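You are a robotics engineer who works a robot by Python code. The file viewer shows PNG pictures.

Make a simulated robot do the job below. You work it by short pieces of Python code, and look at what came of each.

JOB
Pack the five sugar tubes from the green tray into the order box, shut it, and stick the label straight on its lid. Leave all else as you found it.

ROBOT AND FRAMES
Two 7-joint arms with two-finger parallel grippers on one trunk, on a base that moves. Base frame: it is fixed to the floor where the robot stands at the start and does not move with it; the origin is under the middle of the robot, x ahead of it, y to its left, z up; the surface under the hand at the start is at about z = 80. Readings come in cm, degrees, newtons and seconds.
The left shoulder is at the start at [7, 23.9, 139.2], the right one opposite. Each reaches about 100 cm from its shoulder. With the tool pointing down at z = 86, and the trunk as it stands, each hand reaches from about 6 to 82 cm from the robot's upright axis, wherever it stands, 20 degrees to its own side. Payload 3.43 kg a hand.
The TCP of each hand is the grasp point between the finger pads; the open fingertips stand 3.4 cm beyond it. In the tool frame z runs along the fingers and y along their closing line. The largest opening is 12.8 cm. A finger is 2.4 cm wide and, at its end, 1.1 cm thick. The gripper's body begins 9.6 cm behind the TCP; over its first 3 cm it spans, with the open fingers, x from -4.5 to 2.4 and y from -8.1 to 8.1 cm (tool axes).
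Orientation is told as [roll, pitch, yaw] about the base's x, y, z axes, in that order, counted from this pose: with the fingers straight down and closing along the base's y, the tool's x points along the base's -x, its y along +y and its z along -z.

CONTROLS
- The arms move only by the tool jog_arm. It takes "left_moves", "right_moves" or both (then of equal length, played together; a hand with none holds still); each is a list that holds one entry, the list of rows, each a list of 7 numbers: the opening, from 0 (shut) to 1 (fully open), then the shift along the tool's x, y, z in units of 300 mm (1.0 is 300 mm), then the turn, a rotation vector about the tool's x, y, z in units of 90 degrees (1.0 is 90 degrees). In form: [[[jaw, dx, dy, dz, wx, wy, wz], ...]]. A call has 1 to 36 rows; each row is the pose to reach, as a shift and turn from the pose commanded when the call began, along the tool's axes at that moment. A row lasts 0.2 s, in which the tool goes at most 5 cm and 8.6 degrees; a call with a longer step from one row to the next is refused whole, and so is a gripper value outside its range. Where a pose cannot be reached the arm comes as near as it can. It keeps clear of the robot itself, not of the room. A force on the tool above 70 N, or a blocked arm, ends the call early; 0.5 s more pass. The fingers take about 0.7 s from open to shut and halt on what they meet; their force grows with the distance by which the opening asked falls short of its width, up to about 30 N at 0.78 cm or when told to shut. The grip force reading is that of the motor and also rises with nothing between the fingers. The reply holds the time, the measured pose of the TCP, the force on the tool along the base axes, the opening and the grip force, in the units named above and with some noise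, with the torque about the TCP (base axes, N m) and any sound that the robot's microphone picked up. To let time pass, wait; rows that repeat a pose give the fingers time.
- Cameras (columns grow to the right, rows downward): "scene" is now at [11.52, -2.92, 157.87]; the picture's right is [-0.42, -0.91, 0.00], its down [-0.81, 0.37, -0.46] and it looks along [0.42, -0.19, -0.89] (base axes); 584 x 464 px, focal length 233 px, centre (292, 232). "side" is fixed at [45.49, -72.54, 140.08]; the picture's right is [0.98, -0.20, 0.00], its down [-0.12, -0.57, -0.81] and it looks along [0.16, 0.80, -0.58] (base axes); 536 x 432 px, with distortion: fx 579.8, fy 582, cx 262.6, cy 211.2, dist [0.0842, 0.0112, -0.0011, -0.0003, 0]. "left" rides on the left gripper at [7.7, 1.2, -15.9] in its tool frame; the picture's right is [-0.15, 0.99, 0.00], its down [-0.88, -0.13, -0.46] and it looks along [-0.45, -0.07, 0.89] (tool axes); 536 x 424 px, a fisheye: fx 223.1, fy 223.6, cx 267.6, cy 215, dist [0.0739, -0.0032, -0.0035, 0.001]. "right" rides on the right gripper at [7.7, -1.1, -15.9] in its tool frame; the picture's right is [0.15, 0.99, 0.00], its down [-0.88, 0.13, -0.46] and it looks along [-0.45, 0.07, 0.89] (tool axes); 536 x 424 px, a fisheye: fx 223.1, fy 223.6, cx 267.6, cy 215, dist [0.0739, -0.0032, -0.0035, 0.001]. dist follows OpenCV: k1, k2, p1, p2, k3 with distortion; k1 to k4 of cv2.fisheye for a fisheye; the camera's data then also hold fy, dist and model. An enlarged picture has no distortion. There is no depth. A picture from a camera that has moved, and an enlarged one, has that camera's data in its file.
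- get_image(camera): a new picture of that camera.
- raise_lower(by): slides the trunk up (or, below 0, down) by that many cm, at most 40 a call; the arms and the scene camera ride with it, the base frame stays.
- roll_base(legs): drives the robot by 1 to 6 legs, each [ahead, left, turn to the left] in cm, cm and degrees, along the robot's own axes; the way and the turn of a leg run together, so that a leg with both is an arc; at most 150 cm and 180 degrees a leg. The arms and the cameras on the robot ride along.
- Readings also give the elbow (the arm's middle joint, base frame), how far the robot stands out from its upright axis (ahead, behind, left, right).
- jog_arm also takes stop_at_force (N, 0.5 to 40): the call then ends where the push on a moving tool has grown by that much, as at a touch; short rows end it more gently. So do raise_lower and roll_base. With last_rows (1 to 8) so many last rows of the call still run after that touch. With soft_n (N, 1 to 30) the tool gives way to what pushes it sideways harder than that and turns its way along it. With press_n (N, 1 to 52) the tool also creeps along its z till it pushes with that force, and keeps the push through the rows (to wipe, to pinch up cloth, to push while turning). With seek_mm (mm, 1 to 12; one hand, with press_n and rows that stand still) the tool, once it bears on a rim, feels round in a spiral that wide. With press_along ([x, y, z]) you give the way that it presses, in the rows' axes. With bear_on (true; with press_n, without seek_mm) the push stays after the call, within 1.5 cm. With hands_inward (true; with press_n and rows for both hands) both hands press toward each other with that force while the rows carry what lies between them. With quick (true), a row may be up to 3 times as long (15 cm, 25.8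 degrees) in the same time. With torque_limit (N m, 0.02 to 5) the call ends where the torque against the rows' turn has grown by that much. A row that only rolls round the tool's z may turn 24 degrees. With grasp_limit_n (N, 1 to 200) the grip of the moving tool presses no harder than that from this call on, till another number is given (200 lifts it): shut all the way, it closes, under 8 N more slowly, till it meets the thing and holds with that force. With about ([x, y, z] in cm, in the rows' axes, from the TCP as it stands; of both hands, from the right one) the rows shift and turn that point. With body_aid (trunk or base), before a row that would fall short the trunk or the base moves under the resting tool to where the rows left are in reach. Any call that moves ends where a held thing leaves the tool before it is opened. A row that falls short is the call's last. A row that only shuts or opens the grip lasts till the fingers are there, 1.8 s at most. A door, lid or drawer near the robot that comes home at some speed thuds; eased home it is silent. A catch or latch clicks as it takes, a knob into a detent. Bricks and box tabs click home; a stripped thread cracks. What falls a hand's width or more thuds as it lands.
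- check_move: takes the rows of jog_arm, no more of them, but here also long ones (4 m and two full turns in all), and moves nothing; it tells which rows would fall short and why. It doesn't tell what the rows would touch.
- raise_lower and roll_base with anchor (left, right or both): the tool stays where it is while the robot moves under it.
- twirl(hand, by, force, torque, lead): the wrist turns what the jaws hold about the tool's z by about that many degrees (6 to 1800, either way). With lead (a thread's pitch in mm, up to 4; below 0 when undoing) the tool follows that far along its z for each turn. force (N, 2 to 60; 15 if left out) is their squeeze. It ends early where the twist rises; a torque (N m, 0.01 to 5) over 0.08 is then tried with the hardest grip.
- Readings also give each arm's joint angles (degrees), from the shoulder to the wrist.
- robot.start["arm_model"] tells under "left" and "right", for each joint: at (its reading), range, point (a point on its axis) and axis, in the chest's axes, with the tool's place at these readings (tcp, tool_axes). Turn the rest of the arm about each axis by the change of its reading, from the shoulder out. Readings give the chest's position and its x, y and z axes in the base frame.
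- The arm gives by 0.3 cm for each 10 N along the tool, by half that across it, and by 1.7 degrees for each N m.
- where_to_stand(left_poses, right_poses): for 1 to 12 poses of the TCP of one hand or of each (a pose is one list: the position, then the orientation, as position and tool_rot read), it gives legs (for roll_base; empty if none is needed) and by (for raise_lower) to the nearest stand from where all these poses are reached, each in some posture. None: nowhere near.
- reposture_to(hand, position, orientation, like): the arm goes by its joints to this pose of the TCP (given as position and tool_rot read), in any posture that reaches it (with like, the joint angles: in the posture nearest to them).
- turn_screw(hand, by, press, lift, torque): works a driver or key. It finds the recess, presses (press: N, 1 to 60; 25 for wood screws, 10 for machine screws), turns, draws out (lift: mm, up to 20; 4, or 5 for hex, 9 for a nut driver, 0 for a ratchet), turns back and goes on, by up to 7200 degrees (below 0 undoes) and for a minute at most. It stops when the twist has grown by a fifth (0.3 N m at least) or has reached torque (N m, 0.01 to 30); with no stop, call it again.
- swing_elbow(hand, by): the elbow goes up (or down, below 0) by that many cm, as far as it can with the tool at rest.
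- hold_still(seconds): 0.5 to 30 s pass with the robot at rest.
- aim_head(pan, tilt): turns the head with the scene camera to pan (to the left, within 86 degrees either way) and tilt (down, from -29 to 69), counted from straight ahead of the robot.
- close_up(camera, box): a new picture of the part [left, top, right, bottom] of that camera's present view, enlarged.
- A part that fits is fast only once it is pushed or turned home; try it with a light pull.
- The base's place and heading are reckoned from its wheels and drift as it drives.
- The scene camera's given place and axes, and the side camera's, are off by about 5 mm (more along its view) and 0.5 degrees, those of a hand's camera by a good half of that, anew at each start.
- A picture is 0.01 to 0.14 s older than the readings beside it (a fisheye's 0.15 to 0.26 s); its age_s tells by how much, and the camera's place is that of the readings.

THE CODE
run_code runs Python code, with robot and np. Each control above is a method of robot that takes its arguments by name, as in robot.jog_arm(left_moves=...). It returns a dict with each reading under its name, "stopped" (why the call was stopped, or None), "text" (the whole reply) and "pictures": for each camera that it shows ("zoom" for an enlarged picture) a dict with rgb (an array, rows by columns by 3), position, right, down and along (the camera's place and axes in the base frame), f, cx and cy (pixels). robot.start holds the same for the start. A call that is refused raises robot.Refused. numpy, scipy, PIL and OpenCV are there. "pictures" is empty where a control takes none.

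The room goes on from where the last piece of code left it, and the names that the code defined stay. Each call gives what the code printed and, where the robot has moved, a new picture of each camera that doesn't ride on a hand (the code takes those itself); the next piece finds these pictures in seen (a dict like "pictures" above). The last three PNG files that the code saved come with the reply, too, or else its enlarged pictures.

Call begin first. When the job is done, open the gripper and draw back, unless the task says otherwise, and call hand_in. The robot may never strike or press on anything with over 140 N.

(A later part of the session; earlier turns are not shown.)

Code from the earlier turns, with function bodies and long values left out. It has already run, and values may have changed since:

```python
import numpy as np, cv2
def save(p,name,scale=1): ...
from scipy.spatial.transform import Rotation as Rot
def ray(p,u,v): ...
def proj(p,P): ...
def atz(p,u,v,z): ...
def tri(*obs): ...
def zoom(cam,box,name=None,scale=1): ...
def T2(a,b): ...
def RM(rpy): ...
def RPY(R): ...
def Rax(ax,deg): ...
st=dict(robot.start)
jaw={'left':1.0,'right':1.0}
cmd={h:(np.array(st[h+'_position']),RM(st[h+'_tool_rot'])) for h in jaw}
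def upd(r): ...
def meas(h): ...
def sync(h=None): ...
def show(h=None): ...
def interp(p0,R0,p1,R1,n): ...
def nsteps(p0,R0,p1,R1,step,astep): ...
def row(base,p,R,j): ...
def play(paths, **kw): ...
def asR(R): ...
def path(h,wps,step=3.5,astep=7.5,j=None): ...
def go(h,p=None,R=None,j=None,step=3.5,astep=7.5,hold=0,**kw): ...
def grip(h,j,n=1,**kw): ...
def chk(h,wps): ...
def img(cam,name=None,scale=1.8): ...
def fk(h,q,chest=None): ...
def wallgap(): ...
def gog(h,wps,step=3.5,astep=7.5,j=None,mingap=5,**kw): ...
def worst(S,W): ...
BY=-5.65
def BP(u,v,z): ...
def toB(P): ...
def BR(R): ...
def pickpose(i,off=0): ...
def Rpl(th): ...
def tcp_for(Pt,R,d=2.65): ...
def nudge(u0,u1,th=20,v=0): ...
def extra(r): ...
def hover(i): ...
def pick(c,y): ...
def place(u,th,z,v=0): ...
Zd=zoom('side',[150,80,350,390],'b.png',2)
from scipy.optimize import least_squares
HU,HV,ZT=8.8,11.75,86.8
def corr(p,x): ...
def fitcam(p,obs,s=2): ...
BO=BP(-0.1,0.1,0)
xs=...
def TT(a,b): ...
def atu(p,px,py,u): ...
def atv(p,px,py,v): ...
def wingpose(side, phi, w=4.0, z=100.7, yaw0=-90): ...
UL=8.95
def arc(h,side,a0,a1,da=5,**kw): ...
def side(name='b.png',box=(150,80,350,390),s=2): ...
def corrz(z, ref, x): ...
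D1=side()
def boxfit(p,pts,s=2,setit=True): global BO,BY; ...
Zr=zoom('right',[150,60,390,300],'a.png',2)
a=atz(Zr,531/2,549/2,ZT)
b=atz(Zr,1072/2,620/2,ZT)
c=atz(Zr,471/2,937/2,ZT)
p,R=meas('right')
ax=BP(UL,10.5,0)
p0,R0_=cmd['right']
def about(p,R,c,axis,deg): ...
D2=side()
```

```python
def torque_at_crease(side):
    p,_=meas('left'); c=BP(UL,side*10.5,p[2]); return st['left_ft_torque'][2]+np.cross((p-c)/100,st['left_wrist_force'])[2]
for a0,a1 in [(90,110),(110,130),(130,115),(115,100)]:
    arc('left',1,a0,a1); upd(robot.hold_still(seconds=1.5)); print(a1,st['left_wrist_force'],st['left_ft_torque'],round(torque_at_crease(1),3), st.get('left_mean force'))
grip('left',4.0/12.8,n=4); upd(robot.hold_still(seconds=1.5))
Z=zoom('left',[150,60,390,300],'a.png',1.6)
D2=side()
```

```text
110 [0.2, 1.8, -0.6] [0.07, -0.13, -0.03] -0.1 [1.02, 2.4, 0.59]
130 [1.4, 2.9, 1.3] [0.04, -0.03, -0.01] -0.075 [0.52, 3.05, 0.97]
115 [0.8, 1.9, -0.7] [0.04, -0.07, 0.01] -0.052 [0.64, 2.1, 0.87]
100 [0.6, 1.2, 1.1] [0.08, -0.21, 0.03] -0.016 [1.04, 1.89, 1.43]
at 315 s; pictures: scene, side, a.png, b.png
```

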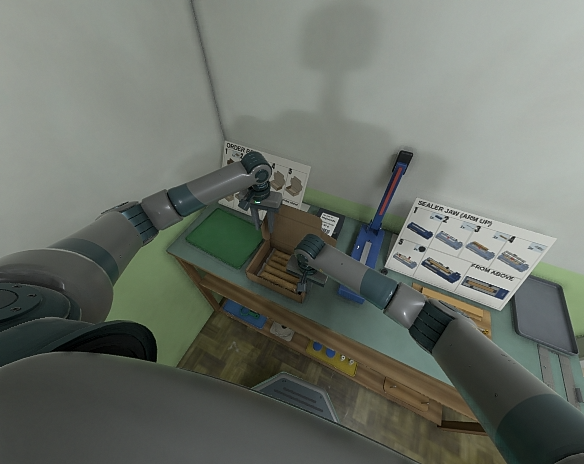

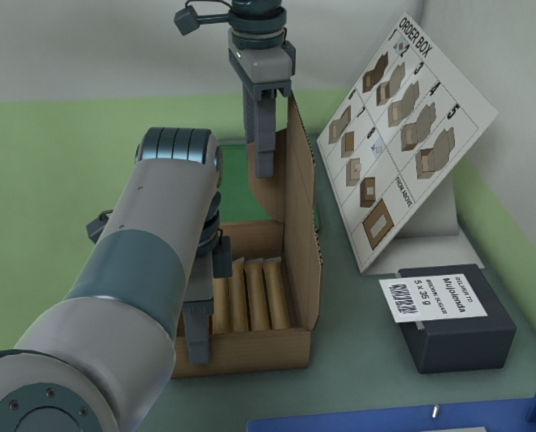

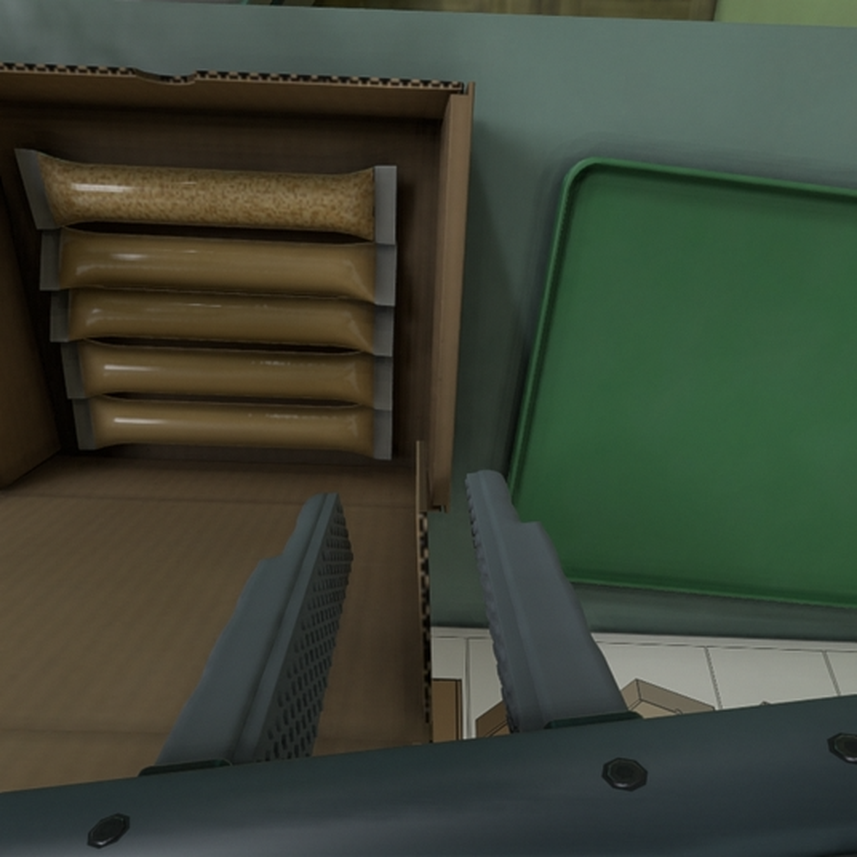

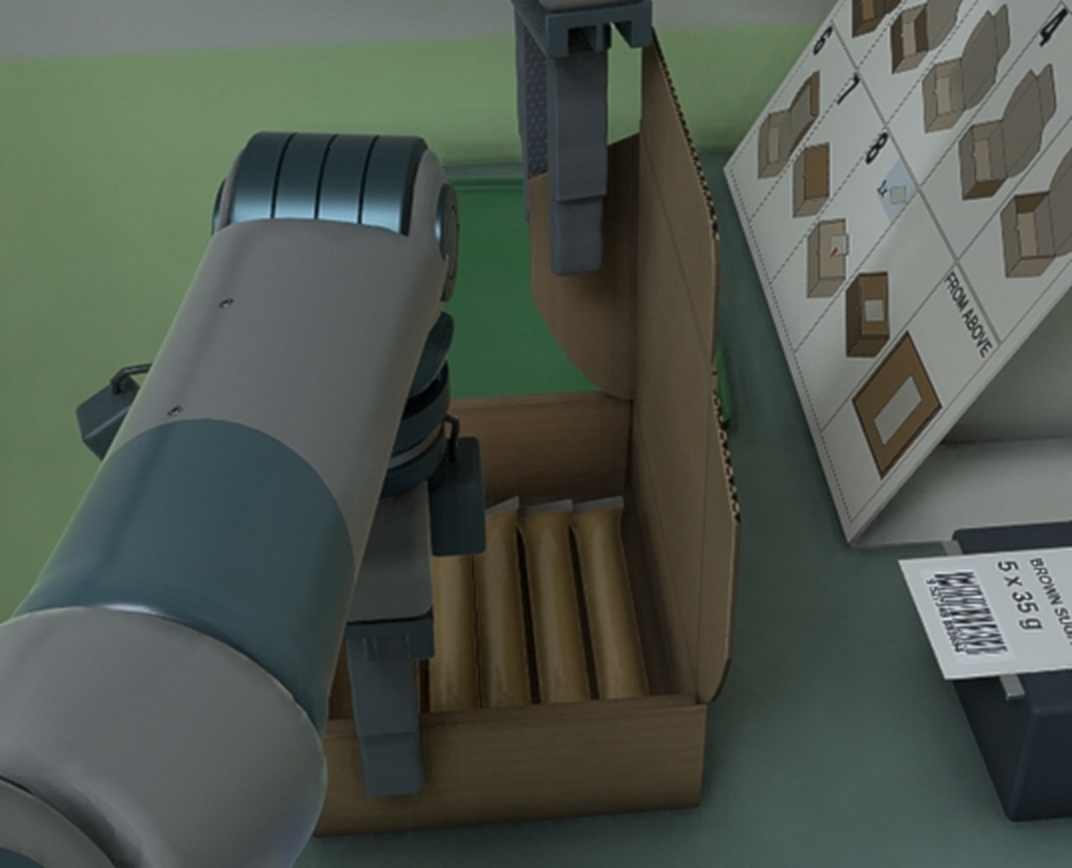

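```python
p,R=cmd['left']
gog('left',[(p+[0,0,8],None)],step=2)
gog('left',[(BP(-4.8,11.25,106),[0,0,BY]),(BP(-4.8,11.25,92),None)],j=3.5/12.8); robot.hold_still(seconds=0.5); show('left'); print(wallgap())
grip('right',3.5/12.8,n=3)
gog('right',[(cmd['right'][0]+[0,0,7],None),(BP(-5,-22,103),[0,0,-40])],step=2.5)
Z=zoom('left',[150,60,390,300],'a.png',1.6); p,R=meas('left'); print(proj(Z,p+[0,0,-5.2])*1.6-[8,0])
p,R=wingpose(-1,0)
chk('right',[(p+[-5,-3,7],R),(p+[0,0,7],R),(p,R),wingpose(-1,70),wingpose(-1,135)])
D2=side()
```

```text
left p [49.2, -1.47, 92.07] r [-0.2, -0.1, -5.7] F [0.3, -0.9, 0.5] w 3.53 g 0.1 q [35.2, 49.0, -60.6, 104.9, 53.9, -83.5, 43.1]
12.240300000000005
[410.38 495.9 ]
right hand would fall short: row 5 (row 5: joint 7 at its end (1 is at the shoulder); short by 0.9 cm and 60.0 degrees; another posture of the arm reaches the last pose; with body_aid the robot looks for a place from which the rows are in reach)
at 325 s; pictures: scene, side, a.png, b.png
```

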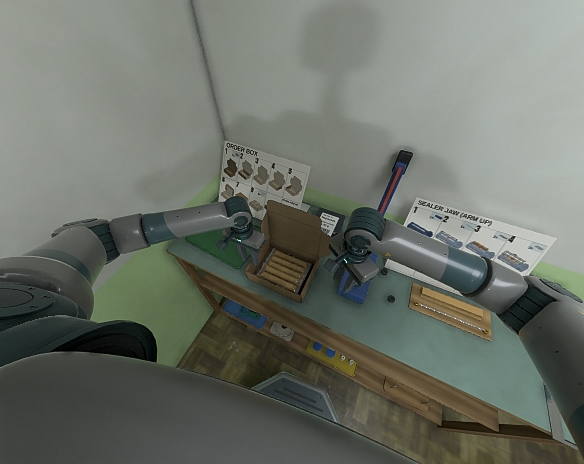

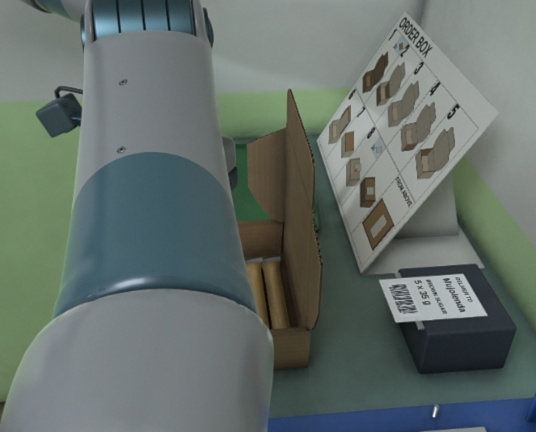

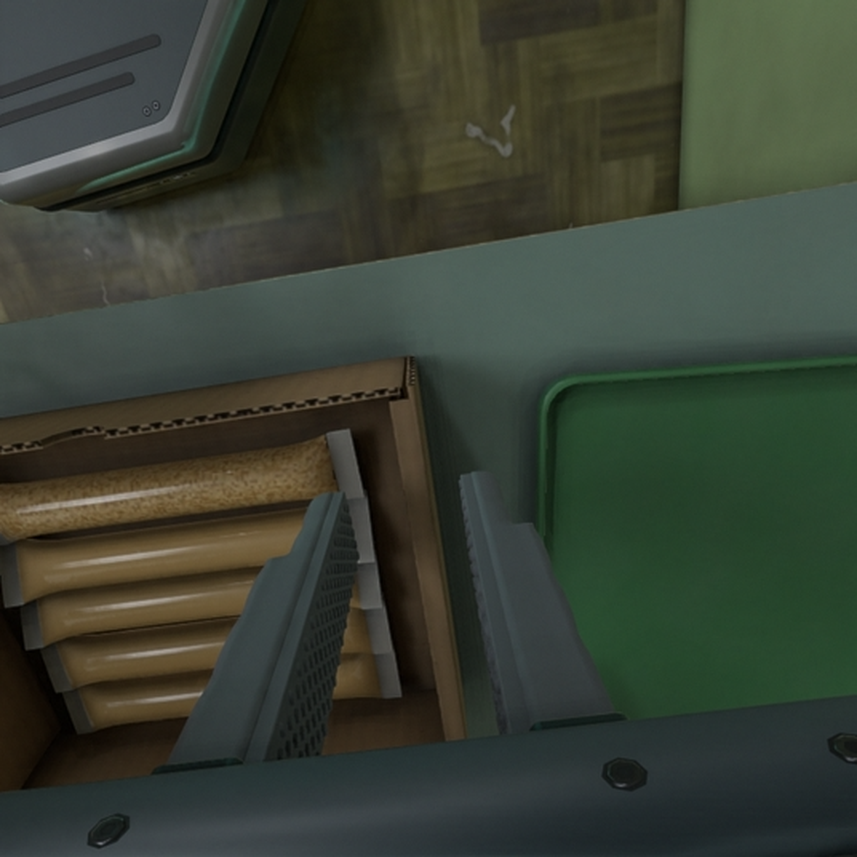

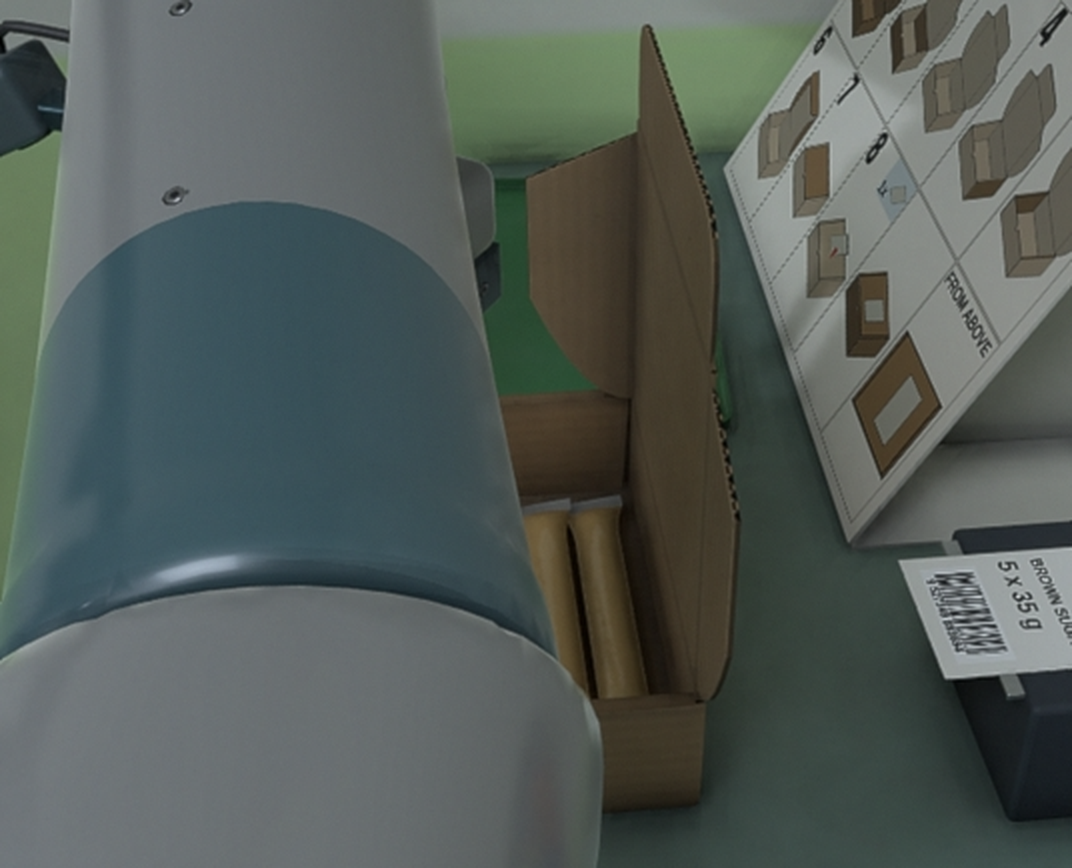

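```python
BO=BP(0,0.3,0)
go('left',BP(-4.8,11.3,90),step=1.5)
r=go('left',BP(-4.8,11.3,87.1),step=1,stop_at_force=4)
grip('left',0,grasp_limit_n=20); upd(robot.hold_still(seconds=0.5)); show('left')
UL=8.75
p,R=wingpose(-1,0)
gog('right',[(p+[-5,-3,7],R),(p+[0,0,6.8],R)],j=2.4/12.8); upd(robot.hold_still(seconds=0.5)); show('right')
chk('right',[(p,R),wingpose(-1,70),wingpose(-1,135)])
Z=zoom('right',[150,120,390,360],'a.png',1.6)
cx=proj(img('scene'),BP(5,0,95)); Zs2=zoom('scene',[cx[0]-70,cx[1]-60,cx[0]+70,cx[1]+60],'c.png',1.6)
```

```text
left p [49.2, -1.25, 87.32] r [-0.4, -0.2, -5.7] F [0.0, -0.6, 0.7] w 0.88 g 18.8 q [32.6, 47.0, -61.5, 98.7, 51.5, -78.4, 40.1]
right p [60.11, -28.3, 107.58] r [-0.1, -0.2, -95.6] F [-0.7, -0.1, 0.0] w 2.37 g 0.0 q [65.6, 6.9, -74.5, 81.9, -116.1, 97.8, -14.7]
every row is in reach
at 332 s; pictures: scene, side, a.png, c.png
```

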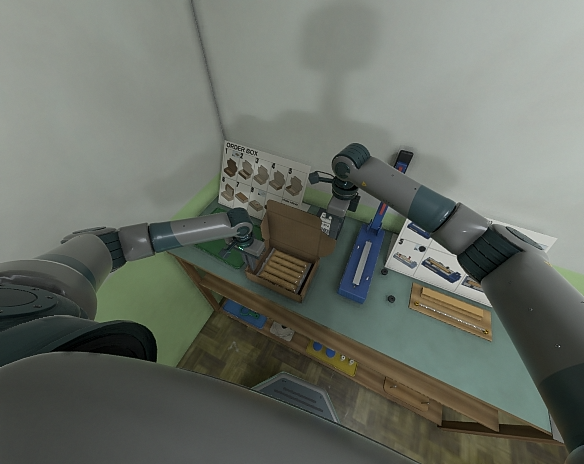

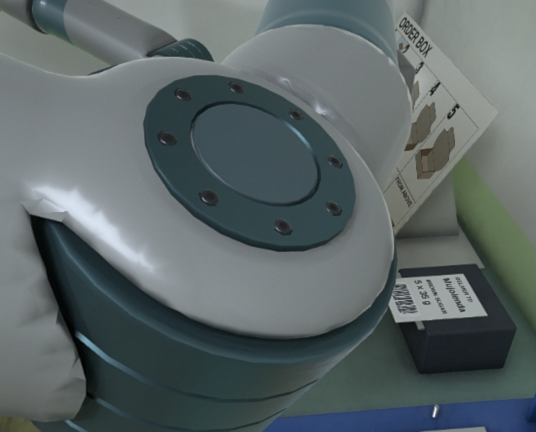

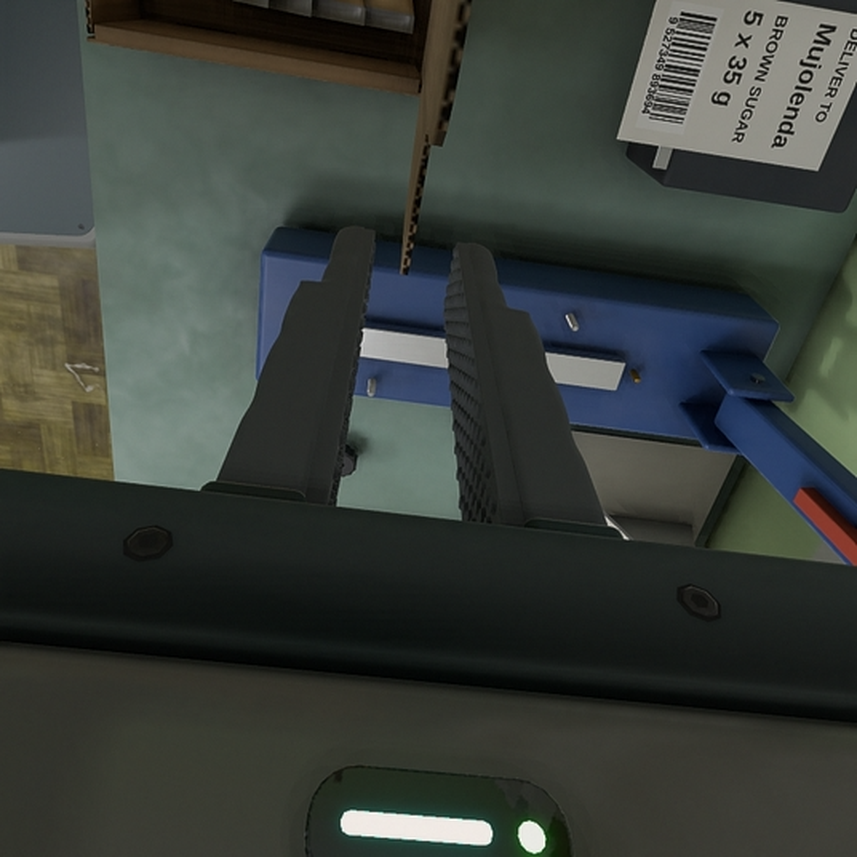

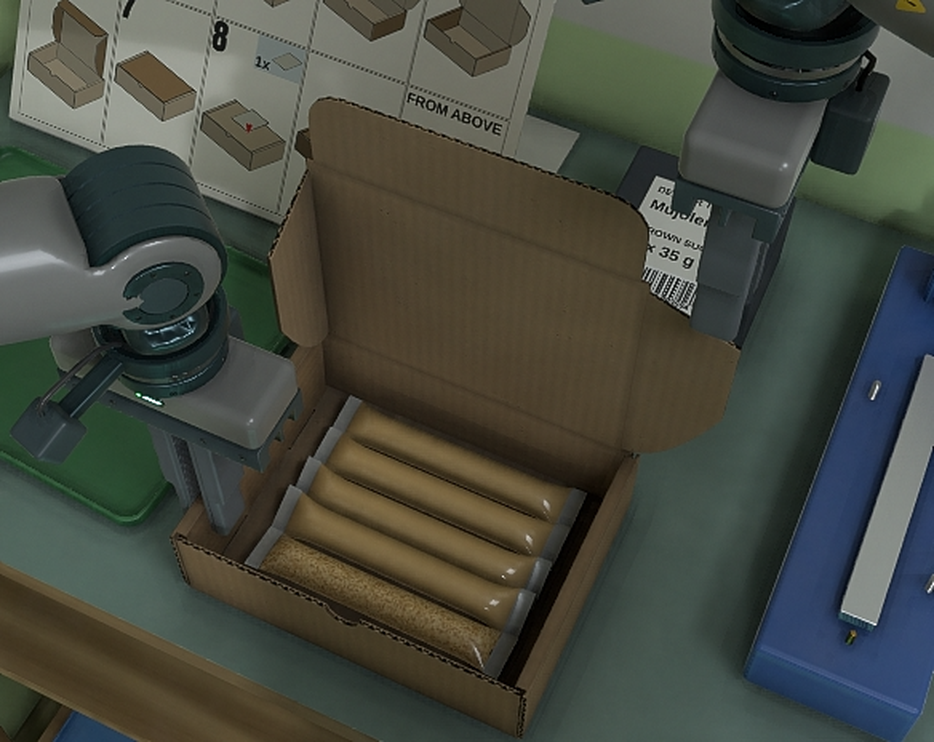

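```python
p,R=wingpose(-1,0)
go('right',p,R,step=1.5)
grip('right',0,grasp_limit_n=12); show('right')
for a0,a1 in [(0,45),(45,90),(90,130),(130,100)]:
    r=arc('right',-1,a0,a1); upd(robot.hold_still(seconds=1.5)); print(a1,st.get('right_mean force'),st['right_ft_torque'],st.get('left_mean force'))
    if r['stopped'] or np.linalg.norm(st['right_mean force'])>9: raise Exception('check')
grip('right',4.0/12.8,n=4); upd(robot.hold_still(seconds=1.0))
go('right',cmd['right'][0]+[0,0,8],step=2)
Z=zoom('right',[150,60,390,300],'a.png',1.6)
def scn(name='c.png',P=None,r=65,s=1.6):
    C=img('scene'); cx=proj(C,BP(2,0,92) if P is None else P); return zoom('scene',[cx[0]-r*1.1,cx[1]-r*0.88,cx[0]+r*1.1,cx[1]+r*0.88],name,s)
Zs2=scn()
```

```text
right p [60.16, -28.22, 100.77] r [0.1, -0.3, -95.6] F [0.0, 1.0, 0.8] w 0.23 g 29.5 q [61.6, 6.3, -77.8, 77.1, -119.8, 91.5, -17.2]
45 [-0.44, -0.13, -0.11] [0.04, 0.09, 0.15] [0.75, -0.39, 0.39]
90 [-1.18, 1.16, 0.23] [-0.03, 0.2, 0.15] [0.76, -1.11, 0.81]
130 [-1.0, 2.51, 0.19] [0.01, 0.13, 0.15] [1.18, -1.78, 0.89]
100 [-0.25, 1.13, 0.15] [-0.03, 0.07, 0.07] [0.21, -1.87, 0.66]
at 352 s; pictures: scene, side, a.png, c.png
```

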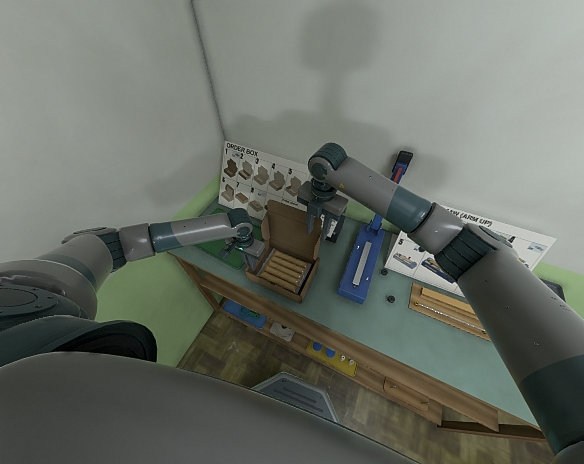

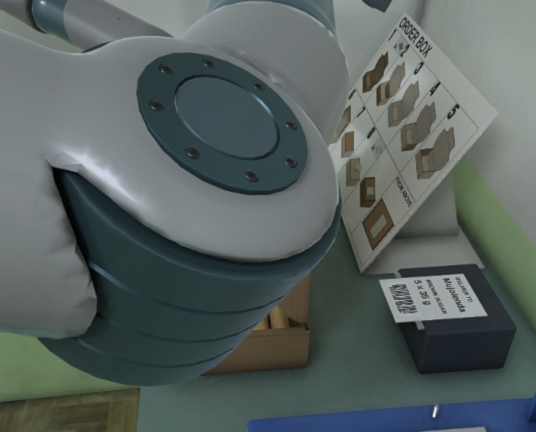

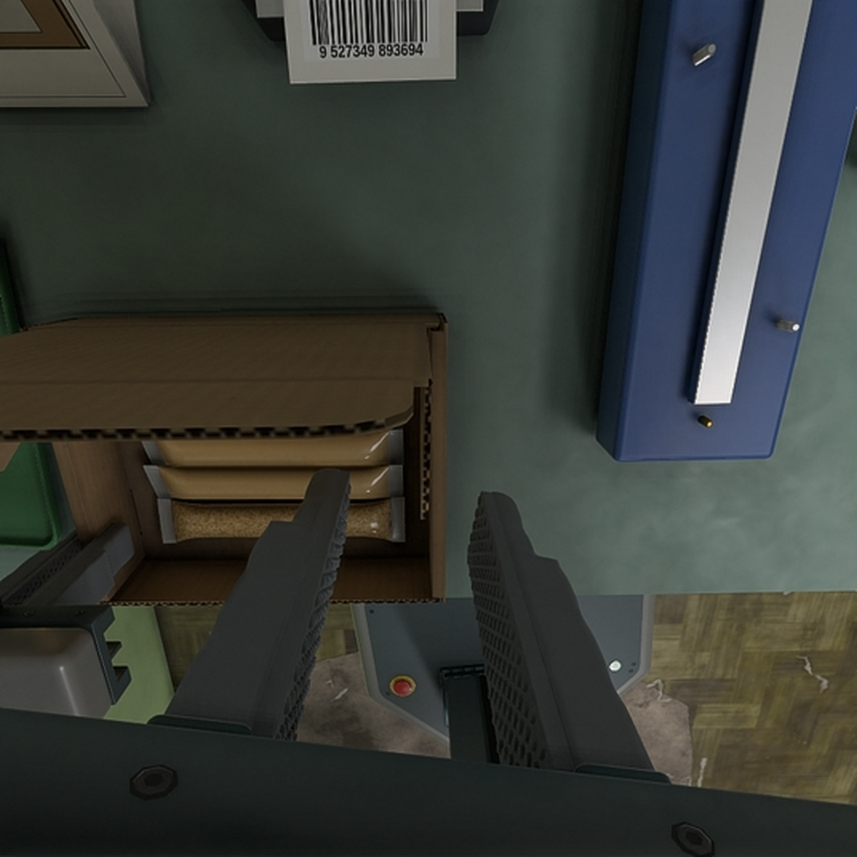

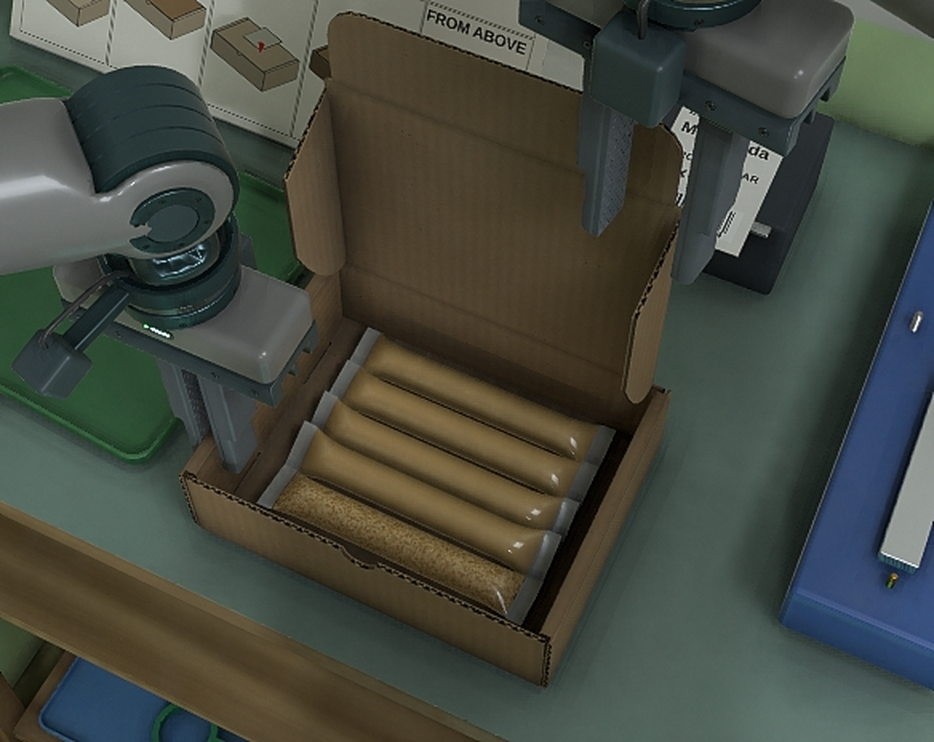

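```python
ZH=86.7; LL=17.2
def tuckpose(phi,v=-4.0,d=1.6+3.4):
    Q=Rax([0,1,0],-phi); c=np.array([UL,v,ZH+LL])+Q@np.array([0,0,d])
    return BP(*c),Rax([0,0,1],BY)@Q@RM([0,0,-90])
p,R=tuckpose(0)
gog('right',[(cmd['right'][0]+[0,-1,6.5],None),(p+[0,-4,6.3],[0,0,-150]),(p+[0,0,6.0],R)],j=2.4/12.8); upd(robot.hold_still(seconds=0.5)); show('right')
chk('right',[(p,R)]+[tuckpose(a) for a in (25,50,75,100,110)])
Z=zoom('right',[150,60,390,300],'a.png',1.6)
Zs2=scn(P=BP(4,0,98))
```

```text
right p [61.2, -17.86, 114.98] r [0.0, 0.1, -95.6] F [0.4, 0.2, 0.4] w 2.44 g 0.0 q [81.4, -5.6, -86.7, 67.8, -99.7, 90.4, -11.4]
right hand would fall short: row 5, 6 (row 5: joint 2, 5 at its end (1 is at the shoulder); short by 1.6 cm and 17.0 degrees; the last pose is in reach with the trunk moved by -25.0 cm; with body_aid the robot looks for a place from which the rows are in reach)
at 357 s; pictures: scene, side, a.png, c.png
```

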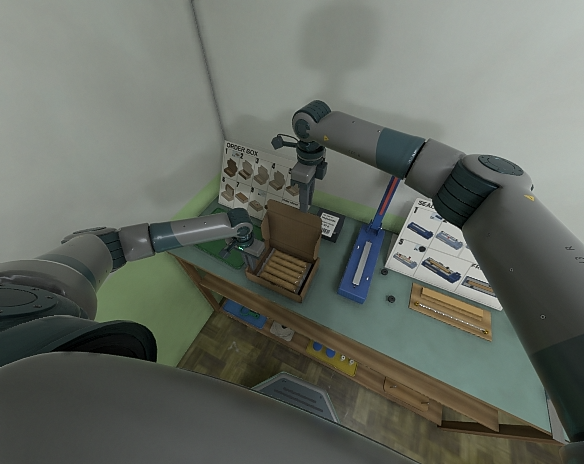

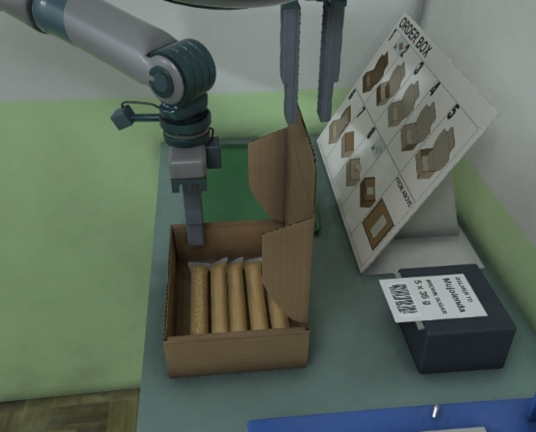

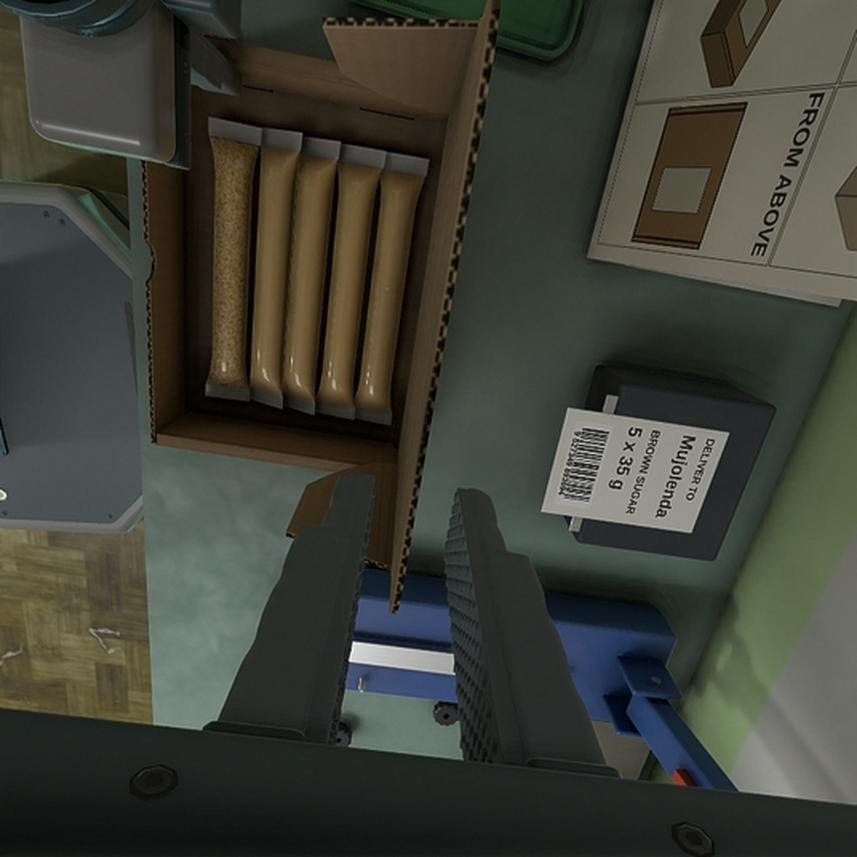

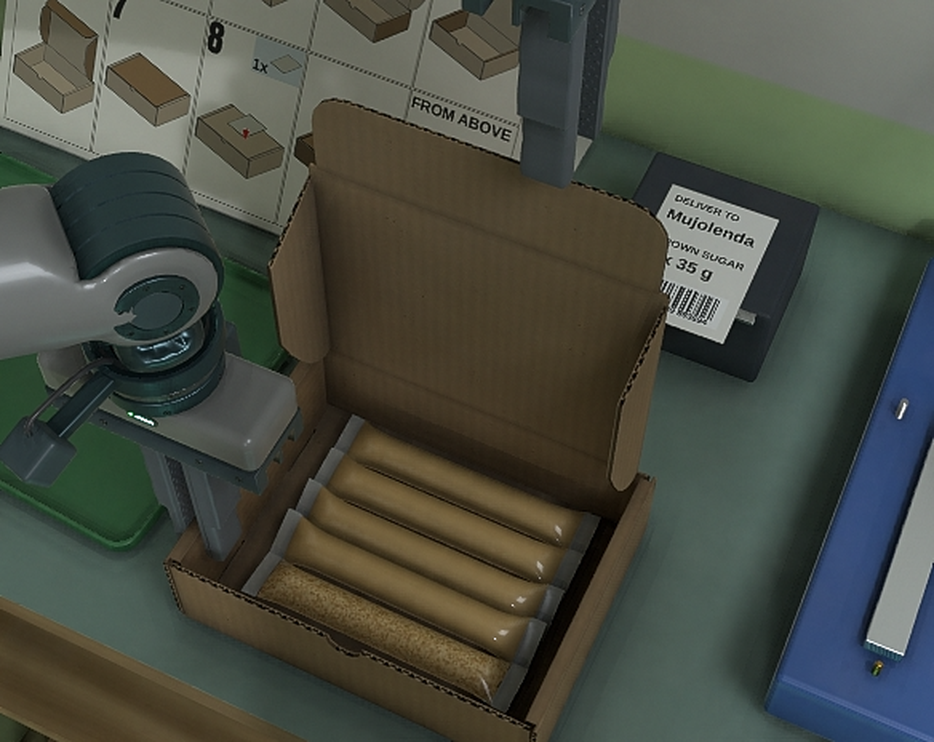

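```python
def tuckpose(phi,v=0.0,g=35,w=2.2):
    Q=Rax([0,1,0],-phi); Rl=Rax([1,0,0],g)@RM([0,0,-90])
    c=np.array([UL,v,ZH+LL])+Q@(np.array([0,0,w])-Rl[:,2]*3.4)
    return BP(*c),Rax([0,0,1],BY)@Q@Rl
for g in (20,30,40):
    p,R=tuckpose(0,g=g); print(g); chk('right',[(p+[0,0,6],R),(p,R)]+[tuckpose(a,g=g) for a in (25,50,75,100,110)])
for n,(a,b) in dict(Ltip=(324,21),Rtip=(289,535)).items(): print(n,toB(atz(Z,a/1.6,b/1.6,101.1)))
print(toB(atz(Z,478/1.6,24/1.6,103.0)),toB(atz(Z,388/1.6,568/1.6,103.0)), toB(atz(Z,415/1.6,500/1.6,109.4)))
print([toB(atz(Z,u/1.6,v/1.6,ZT)) for u,v in [(152,443),(396,475)]])
D2=side()
```

```text
20
right hand would fall short: row 5, 6, 7 (row 5: joint 2, 3, 5 at its end (1 is at the shoulder); short by 0.5 cm and 5.0 degrees; the last pose is in reach with the trunk moved by -5.0 cm; with body_aid the robot looks for a place from which the rows are in reach)
30
right hand would fall short: row 4, 5, 6, 7 (row 4: joint 5 at its end (1 is at the shoulder); short by 0.6 cm and 7.0 degrees; another posture of the arm reaches the last pose; with body_aid the robot looks for a place from which the rows are in reach)
40
every row is in reach
Ltip [  3.22  10.27 101.1 ]
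Rtip [  3.08 -10.52 101.1 ]
[  8.72  10.54 103.  ] [  8.31 -10.69 103.  ] [  8.78  -4.53 109.4 ]
[array([ -9.15, -11.58,  86.8 ]), array([  8.29, -11.38,  86.8 ])]
at 357 s; pictures: scene, side, b.png
```

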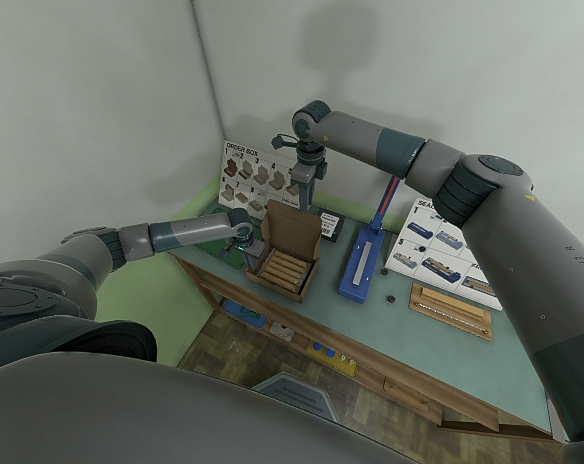

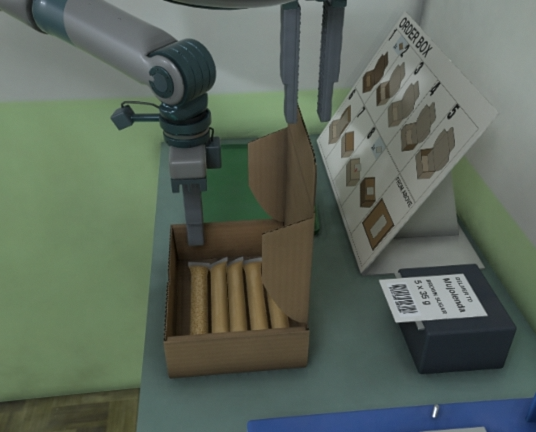

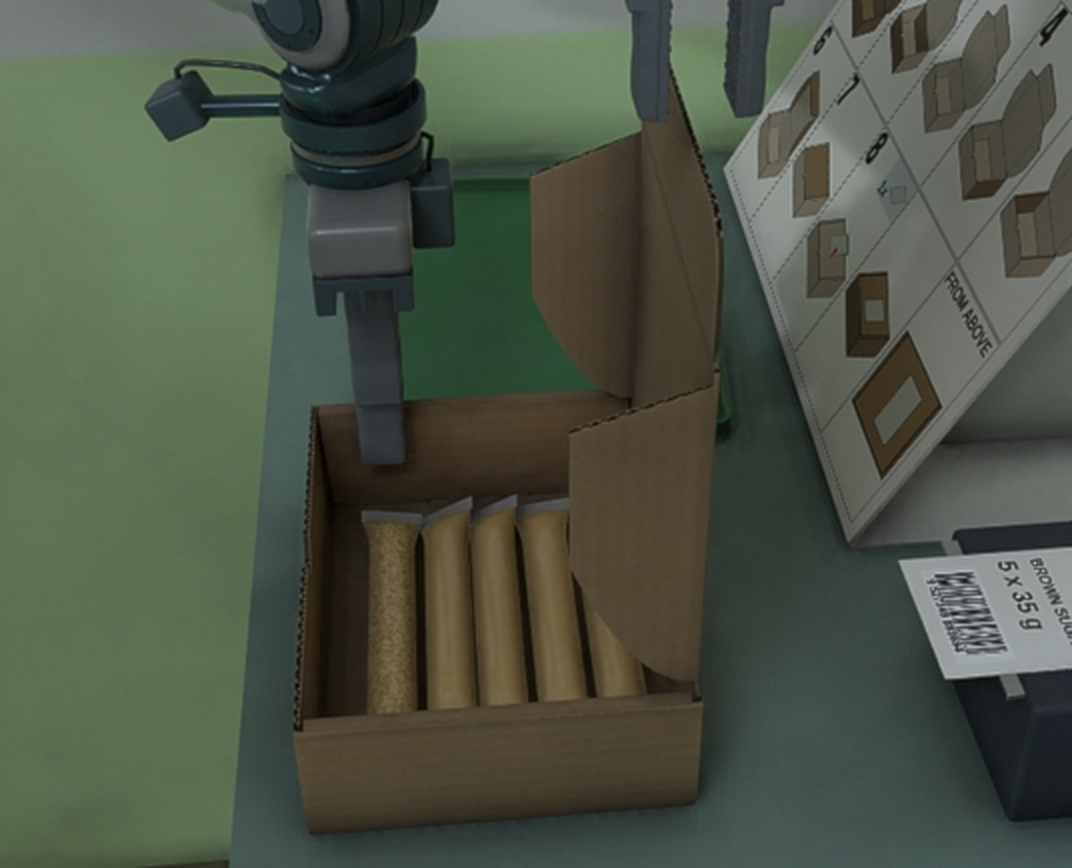

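```python
xs[:3]+=Rax([0,0,1],BY)@np.array([0,0.3,0]); D2=side(None)
print(BO,BY); boxfit(D2,dict(FL=(311,406),FR=(293,731),BR=(703,702),BL=(629,391),FRb=(307,834),BRb=(697,802)))
print(toB(atz(Z,415/1.6,500/1.6,109.4)))
UL=8.75
p,R=tuckpose(0,g=42)
gog('right',[(p+[0,0,7.5],R)],step=2,astep=6); show('right')
chk('right',[(p,R)]+[tuckpose(a,g=42) for a in (25,50,75,100,110)])
go('right',p,R,step=1.2); upd(robot.hold_still(seconds=0.5)); print(st['right_mean force'])
Z=zoom('right',[150,60,390,300],'a.png',1.6)
D2=side(box=(150,20,400,390))
```

```text
[ 52.92 -12.87   0.  ] -5.65
box [ 52.81 -12.68  -6.19] res 2.15
[  8.95  -4.62 109.4 ]
right p [61.19, -15.87, 116.2] r [0.0, 41.8, -96.0] F [0.2, 0.5, 0.1] w 2.44 g 0.0 q [67.1, 11.7, -73.5, 88.3, -103.3, 59.2, -14.8]
every row is in reach
[-0.12, -0.26, -0.07]
at 361 s; pictures: scene, side, a.png, b.png
```

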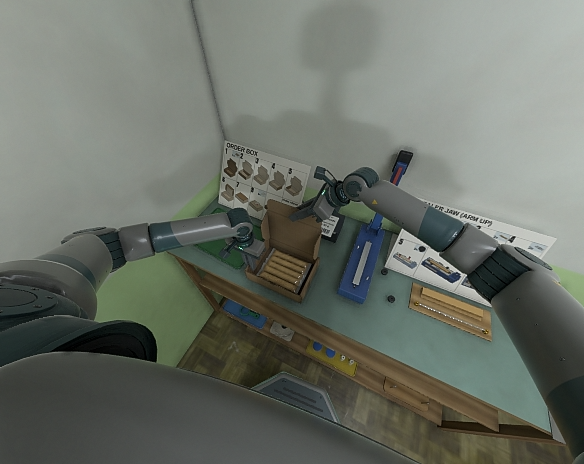

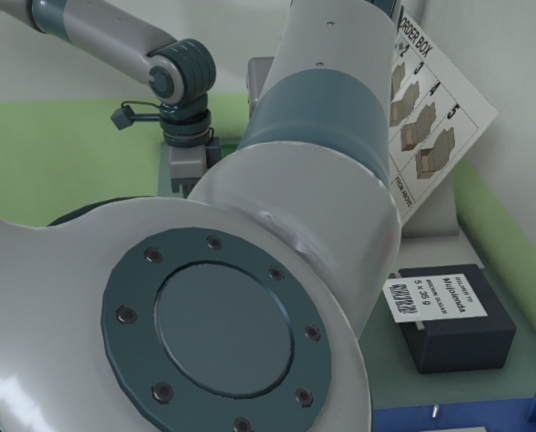

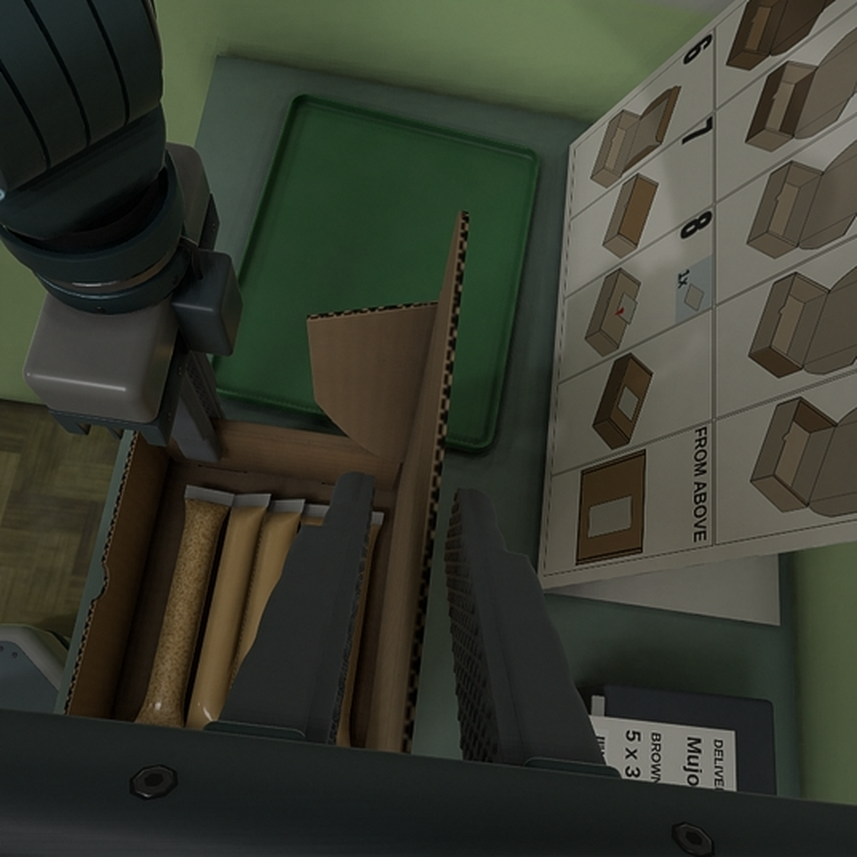

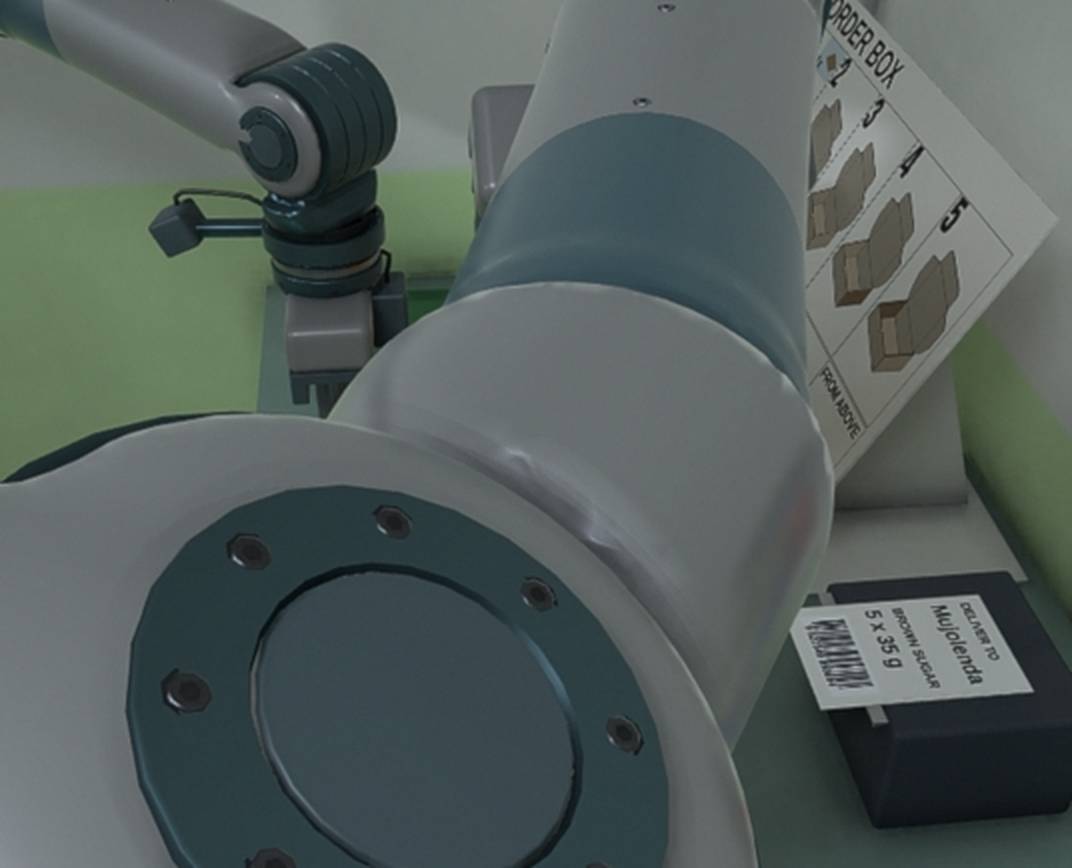

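```python
UL=8.9
go('right',*tuckpose(0,g=42))
grip('right',0,grasp_limit_n=10); show('right')
def tarc(a0,a1,da=4):
    n=int(np.ceil(abs(a1-a0)/da)); return play({'right':[tuckpose(a,g=42)+(jaw['right'],) for a in np.linspace(a0,a1,n+1)[1:]]})
for a0,a1 in [(0,20),(20,40),(40,60)]:
    r=tarc(a0,a1); upd(robot.hold_still(seconds=0.8)); print(a1,st.get('right_mean force'),st['right_ft_torque'],st.get('left_mean force'),st['right_joint angles'],st['right_elbow'])
    if r['stopped'] or np.linalg.norm(st['right_mean force'])>8: break
Z=zoom('right',[150,60,390,300],'a.png',1.6)
Zs2=scn(P=BP(4,0,98))
```

```text
right p [61.37, -16.05, 108.78] r [-0.1, 42.0, -96.1] F [0.5, -0.9, 1.0] w 0.23 g 30.2 q [61.5, 11.2, -75.6, 83.4, -105.3, 54.1, -20.5]
20 [-1.23, -0.81, 0.21] [0.08, 0.22, 0.23] [1.16, 0.18, 0.39] [58.7, 13.4, -79.5, 96.5, -134.0, 51.6, -8.7] [42.62, -63.66, 123.97]
40 [-1.74, -0.62, 0.68] [0.0, 0.3, 0.24] [1.7, -0.11, 0.54] [51.7, 13.6, -81.1, 103.6, -162.9, 53.8, -4.8] [39.37, -63.57, 119.4]
  >> None | right hand out of reach, approached as far as the arm can: row 1 (row 1: joint 5 at its end (1 is at the shoulder); short by 0.3 cm and 4.0 degrees)
  !! off right [ 0.92 -0.19  1.29]
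60 [-1.17, 0.65, 0.34] [-0.06, 0.28, 0.15] [0.94, -0.56, 0.65] [45.5, 12.3, -73.8, 103.6, -163.4, 55.8, -13.5] [36.86, -62.81, 116.05]
at 369 s; pictures: scene, side, a.png, c.png
```

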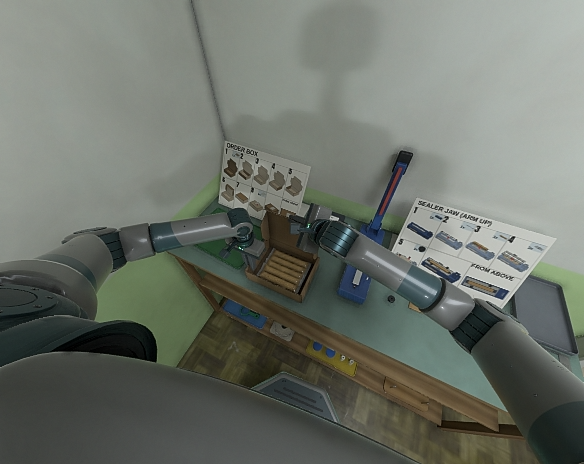

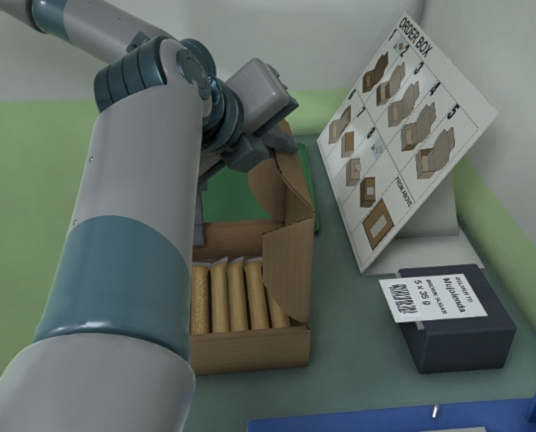

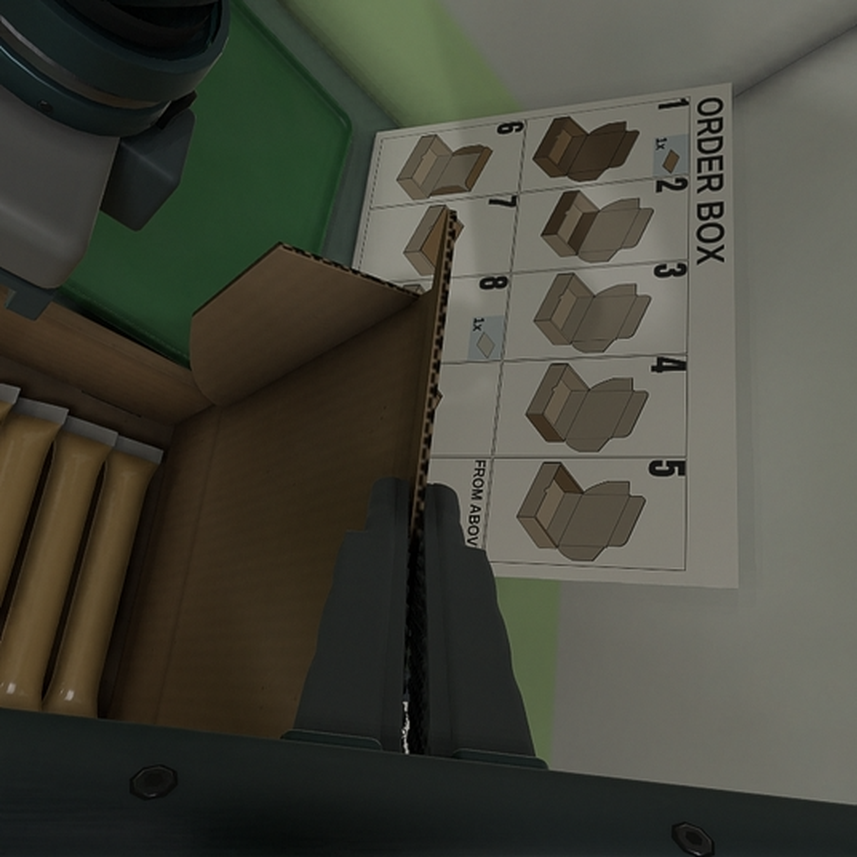

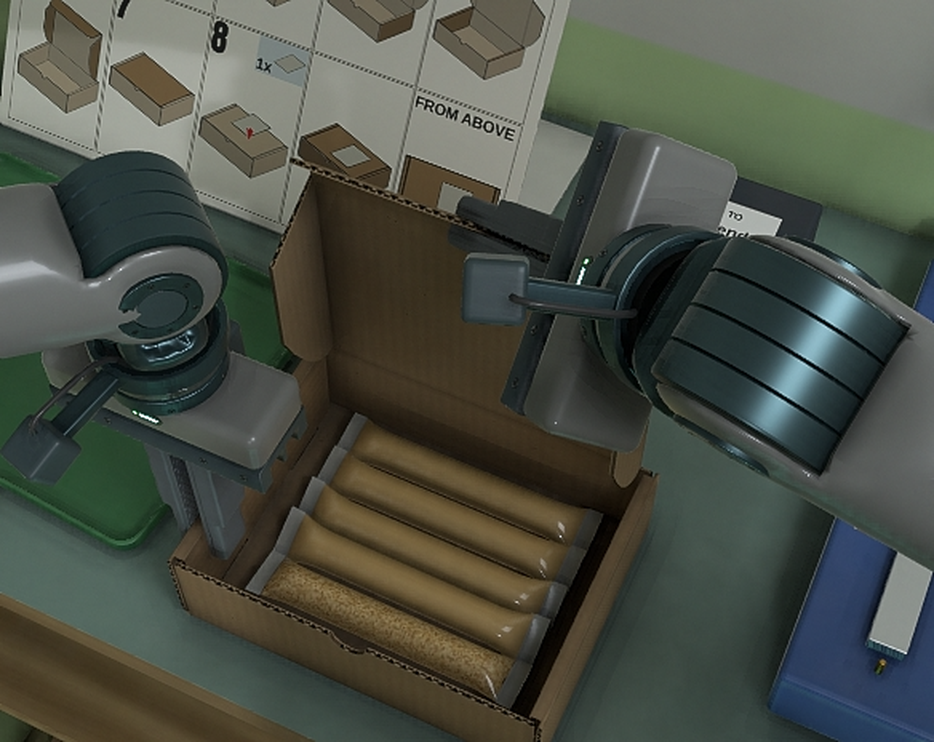

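```python
sync('right'); show('right')
grip('right',2.6/12.8,n=3); p,R=cmd['right']
gog('right',[(tcp_for(p,R,7),None)],step=1.5); show('right')
gog('right',[(BP(-4,-17,111),BR([10,0,-40])),(BP(-4.8,-13,100),BR([0,0,0])),(BP(-4.8,-11.25,92),None)],j=3.5/12.8,step=2.5); upd(robot.hold_still(seconds=0.5)); show('right')
Z=zoom('right',[150,60,390,300],'a.png',1.6); p,R=meas('right'); print(proj(Z,p+[0,0,-5.2])*1.6-[10,0])
Zs2=scn(P=BP(4,0,98))
```

```text
right p [58.28, -15.66, 107.55] r [48.4, 30.7, -65.7] F [0.3, 1.4, 1.4] w 0.27 g 10.8 q [45.5, 12.3, -73.8, 103.6, -163.4, 55.8, -13.5]
right p [54.42, -20.03, 111.4] r [48.8, 30.6, -66.1] F [-0.2, -0.2, -0.9] w 2.57 g 0.0 q [44.7, 17.8, -72.2, 117.1, -163.6, 63.8, -11.5]
right p [46.87, -23.33, 91.9] r [0.2, -0.5, -6.7] F [-0.8, 0.3, 0.2] w 3.46 g 0.0 q [61.1, 3.6, -100.1, 87.9, -119.7, 78.1, -83.3]
[407.83 493.02]
at 376 s; pictures: scene, side, a.png, c.png
```

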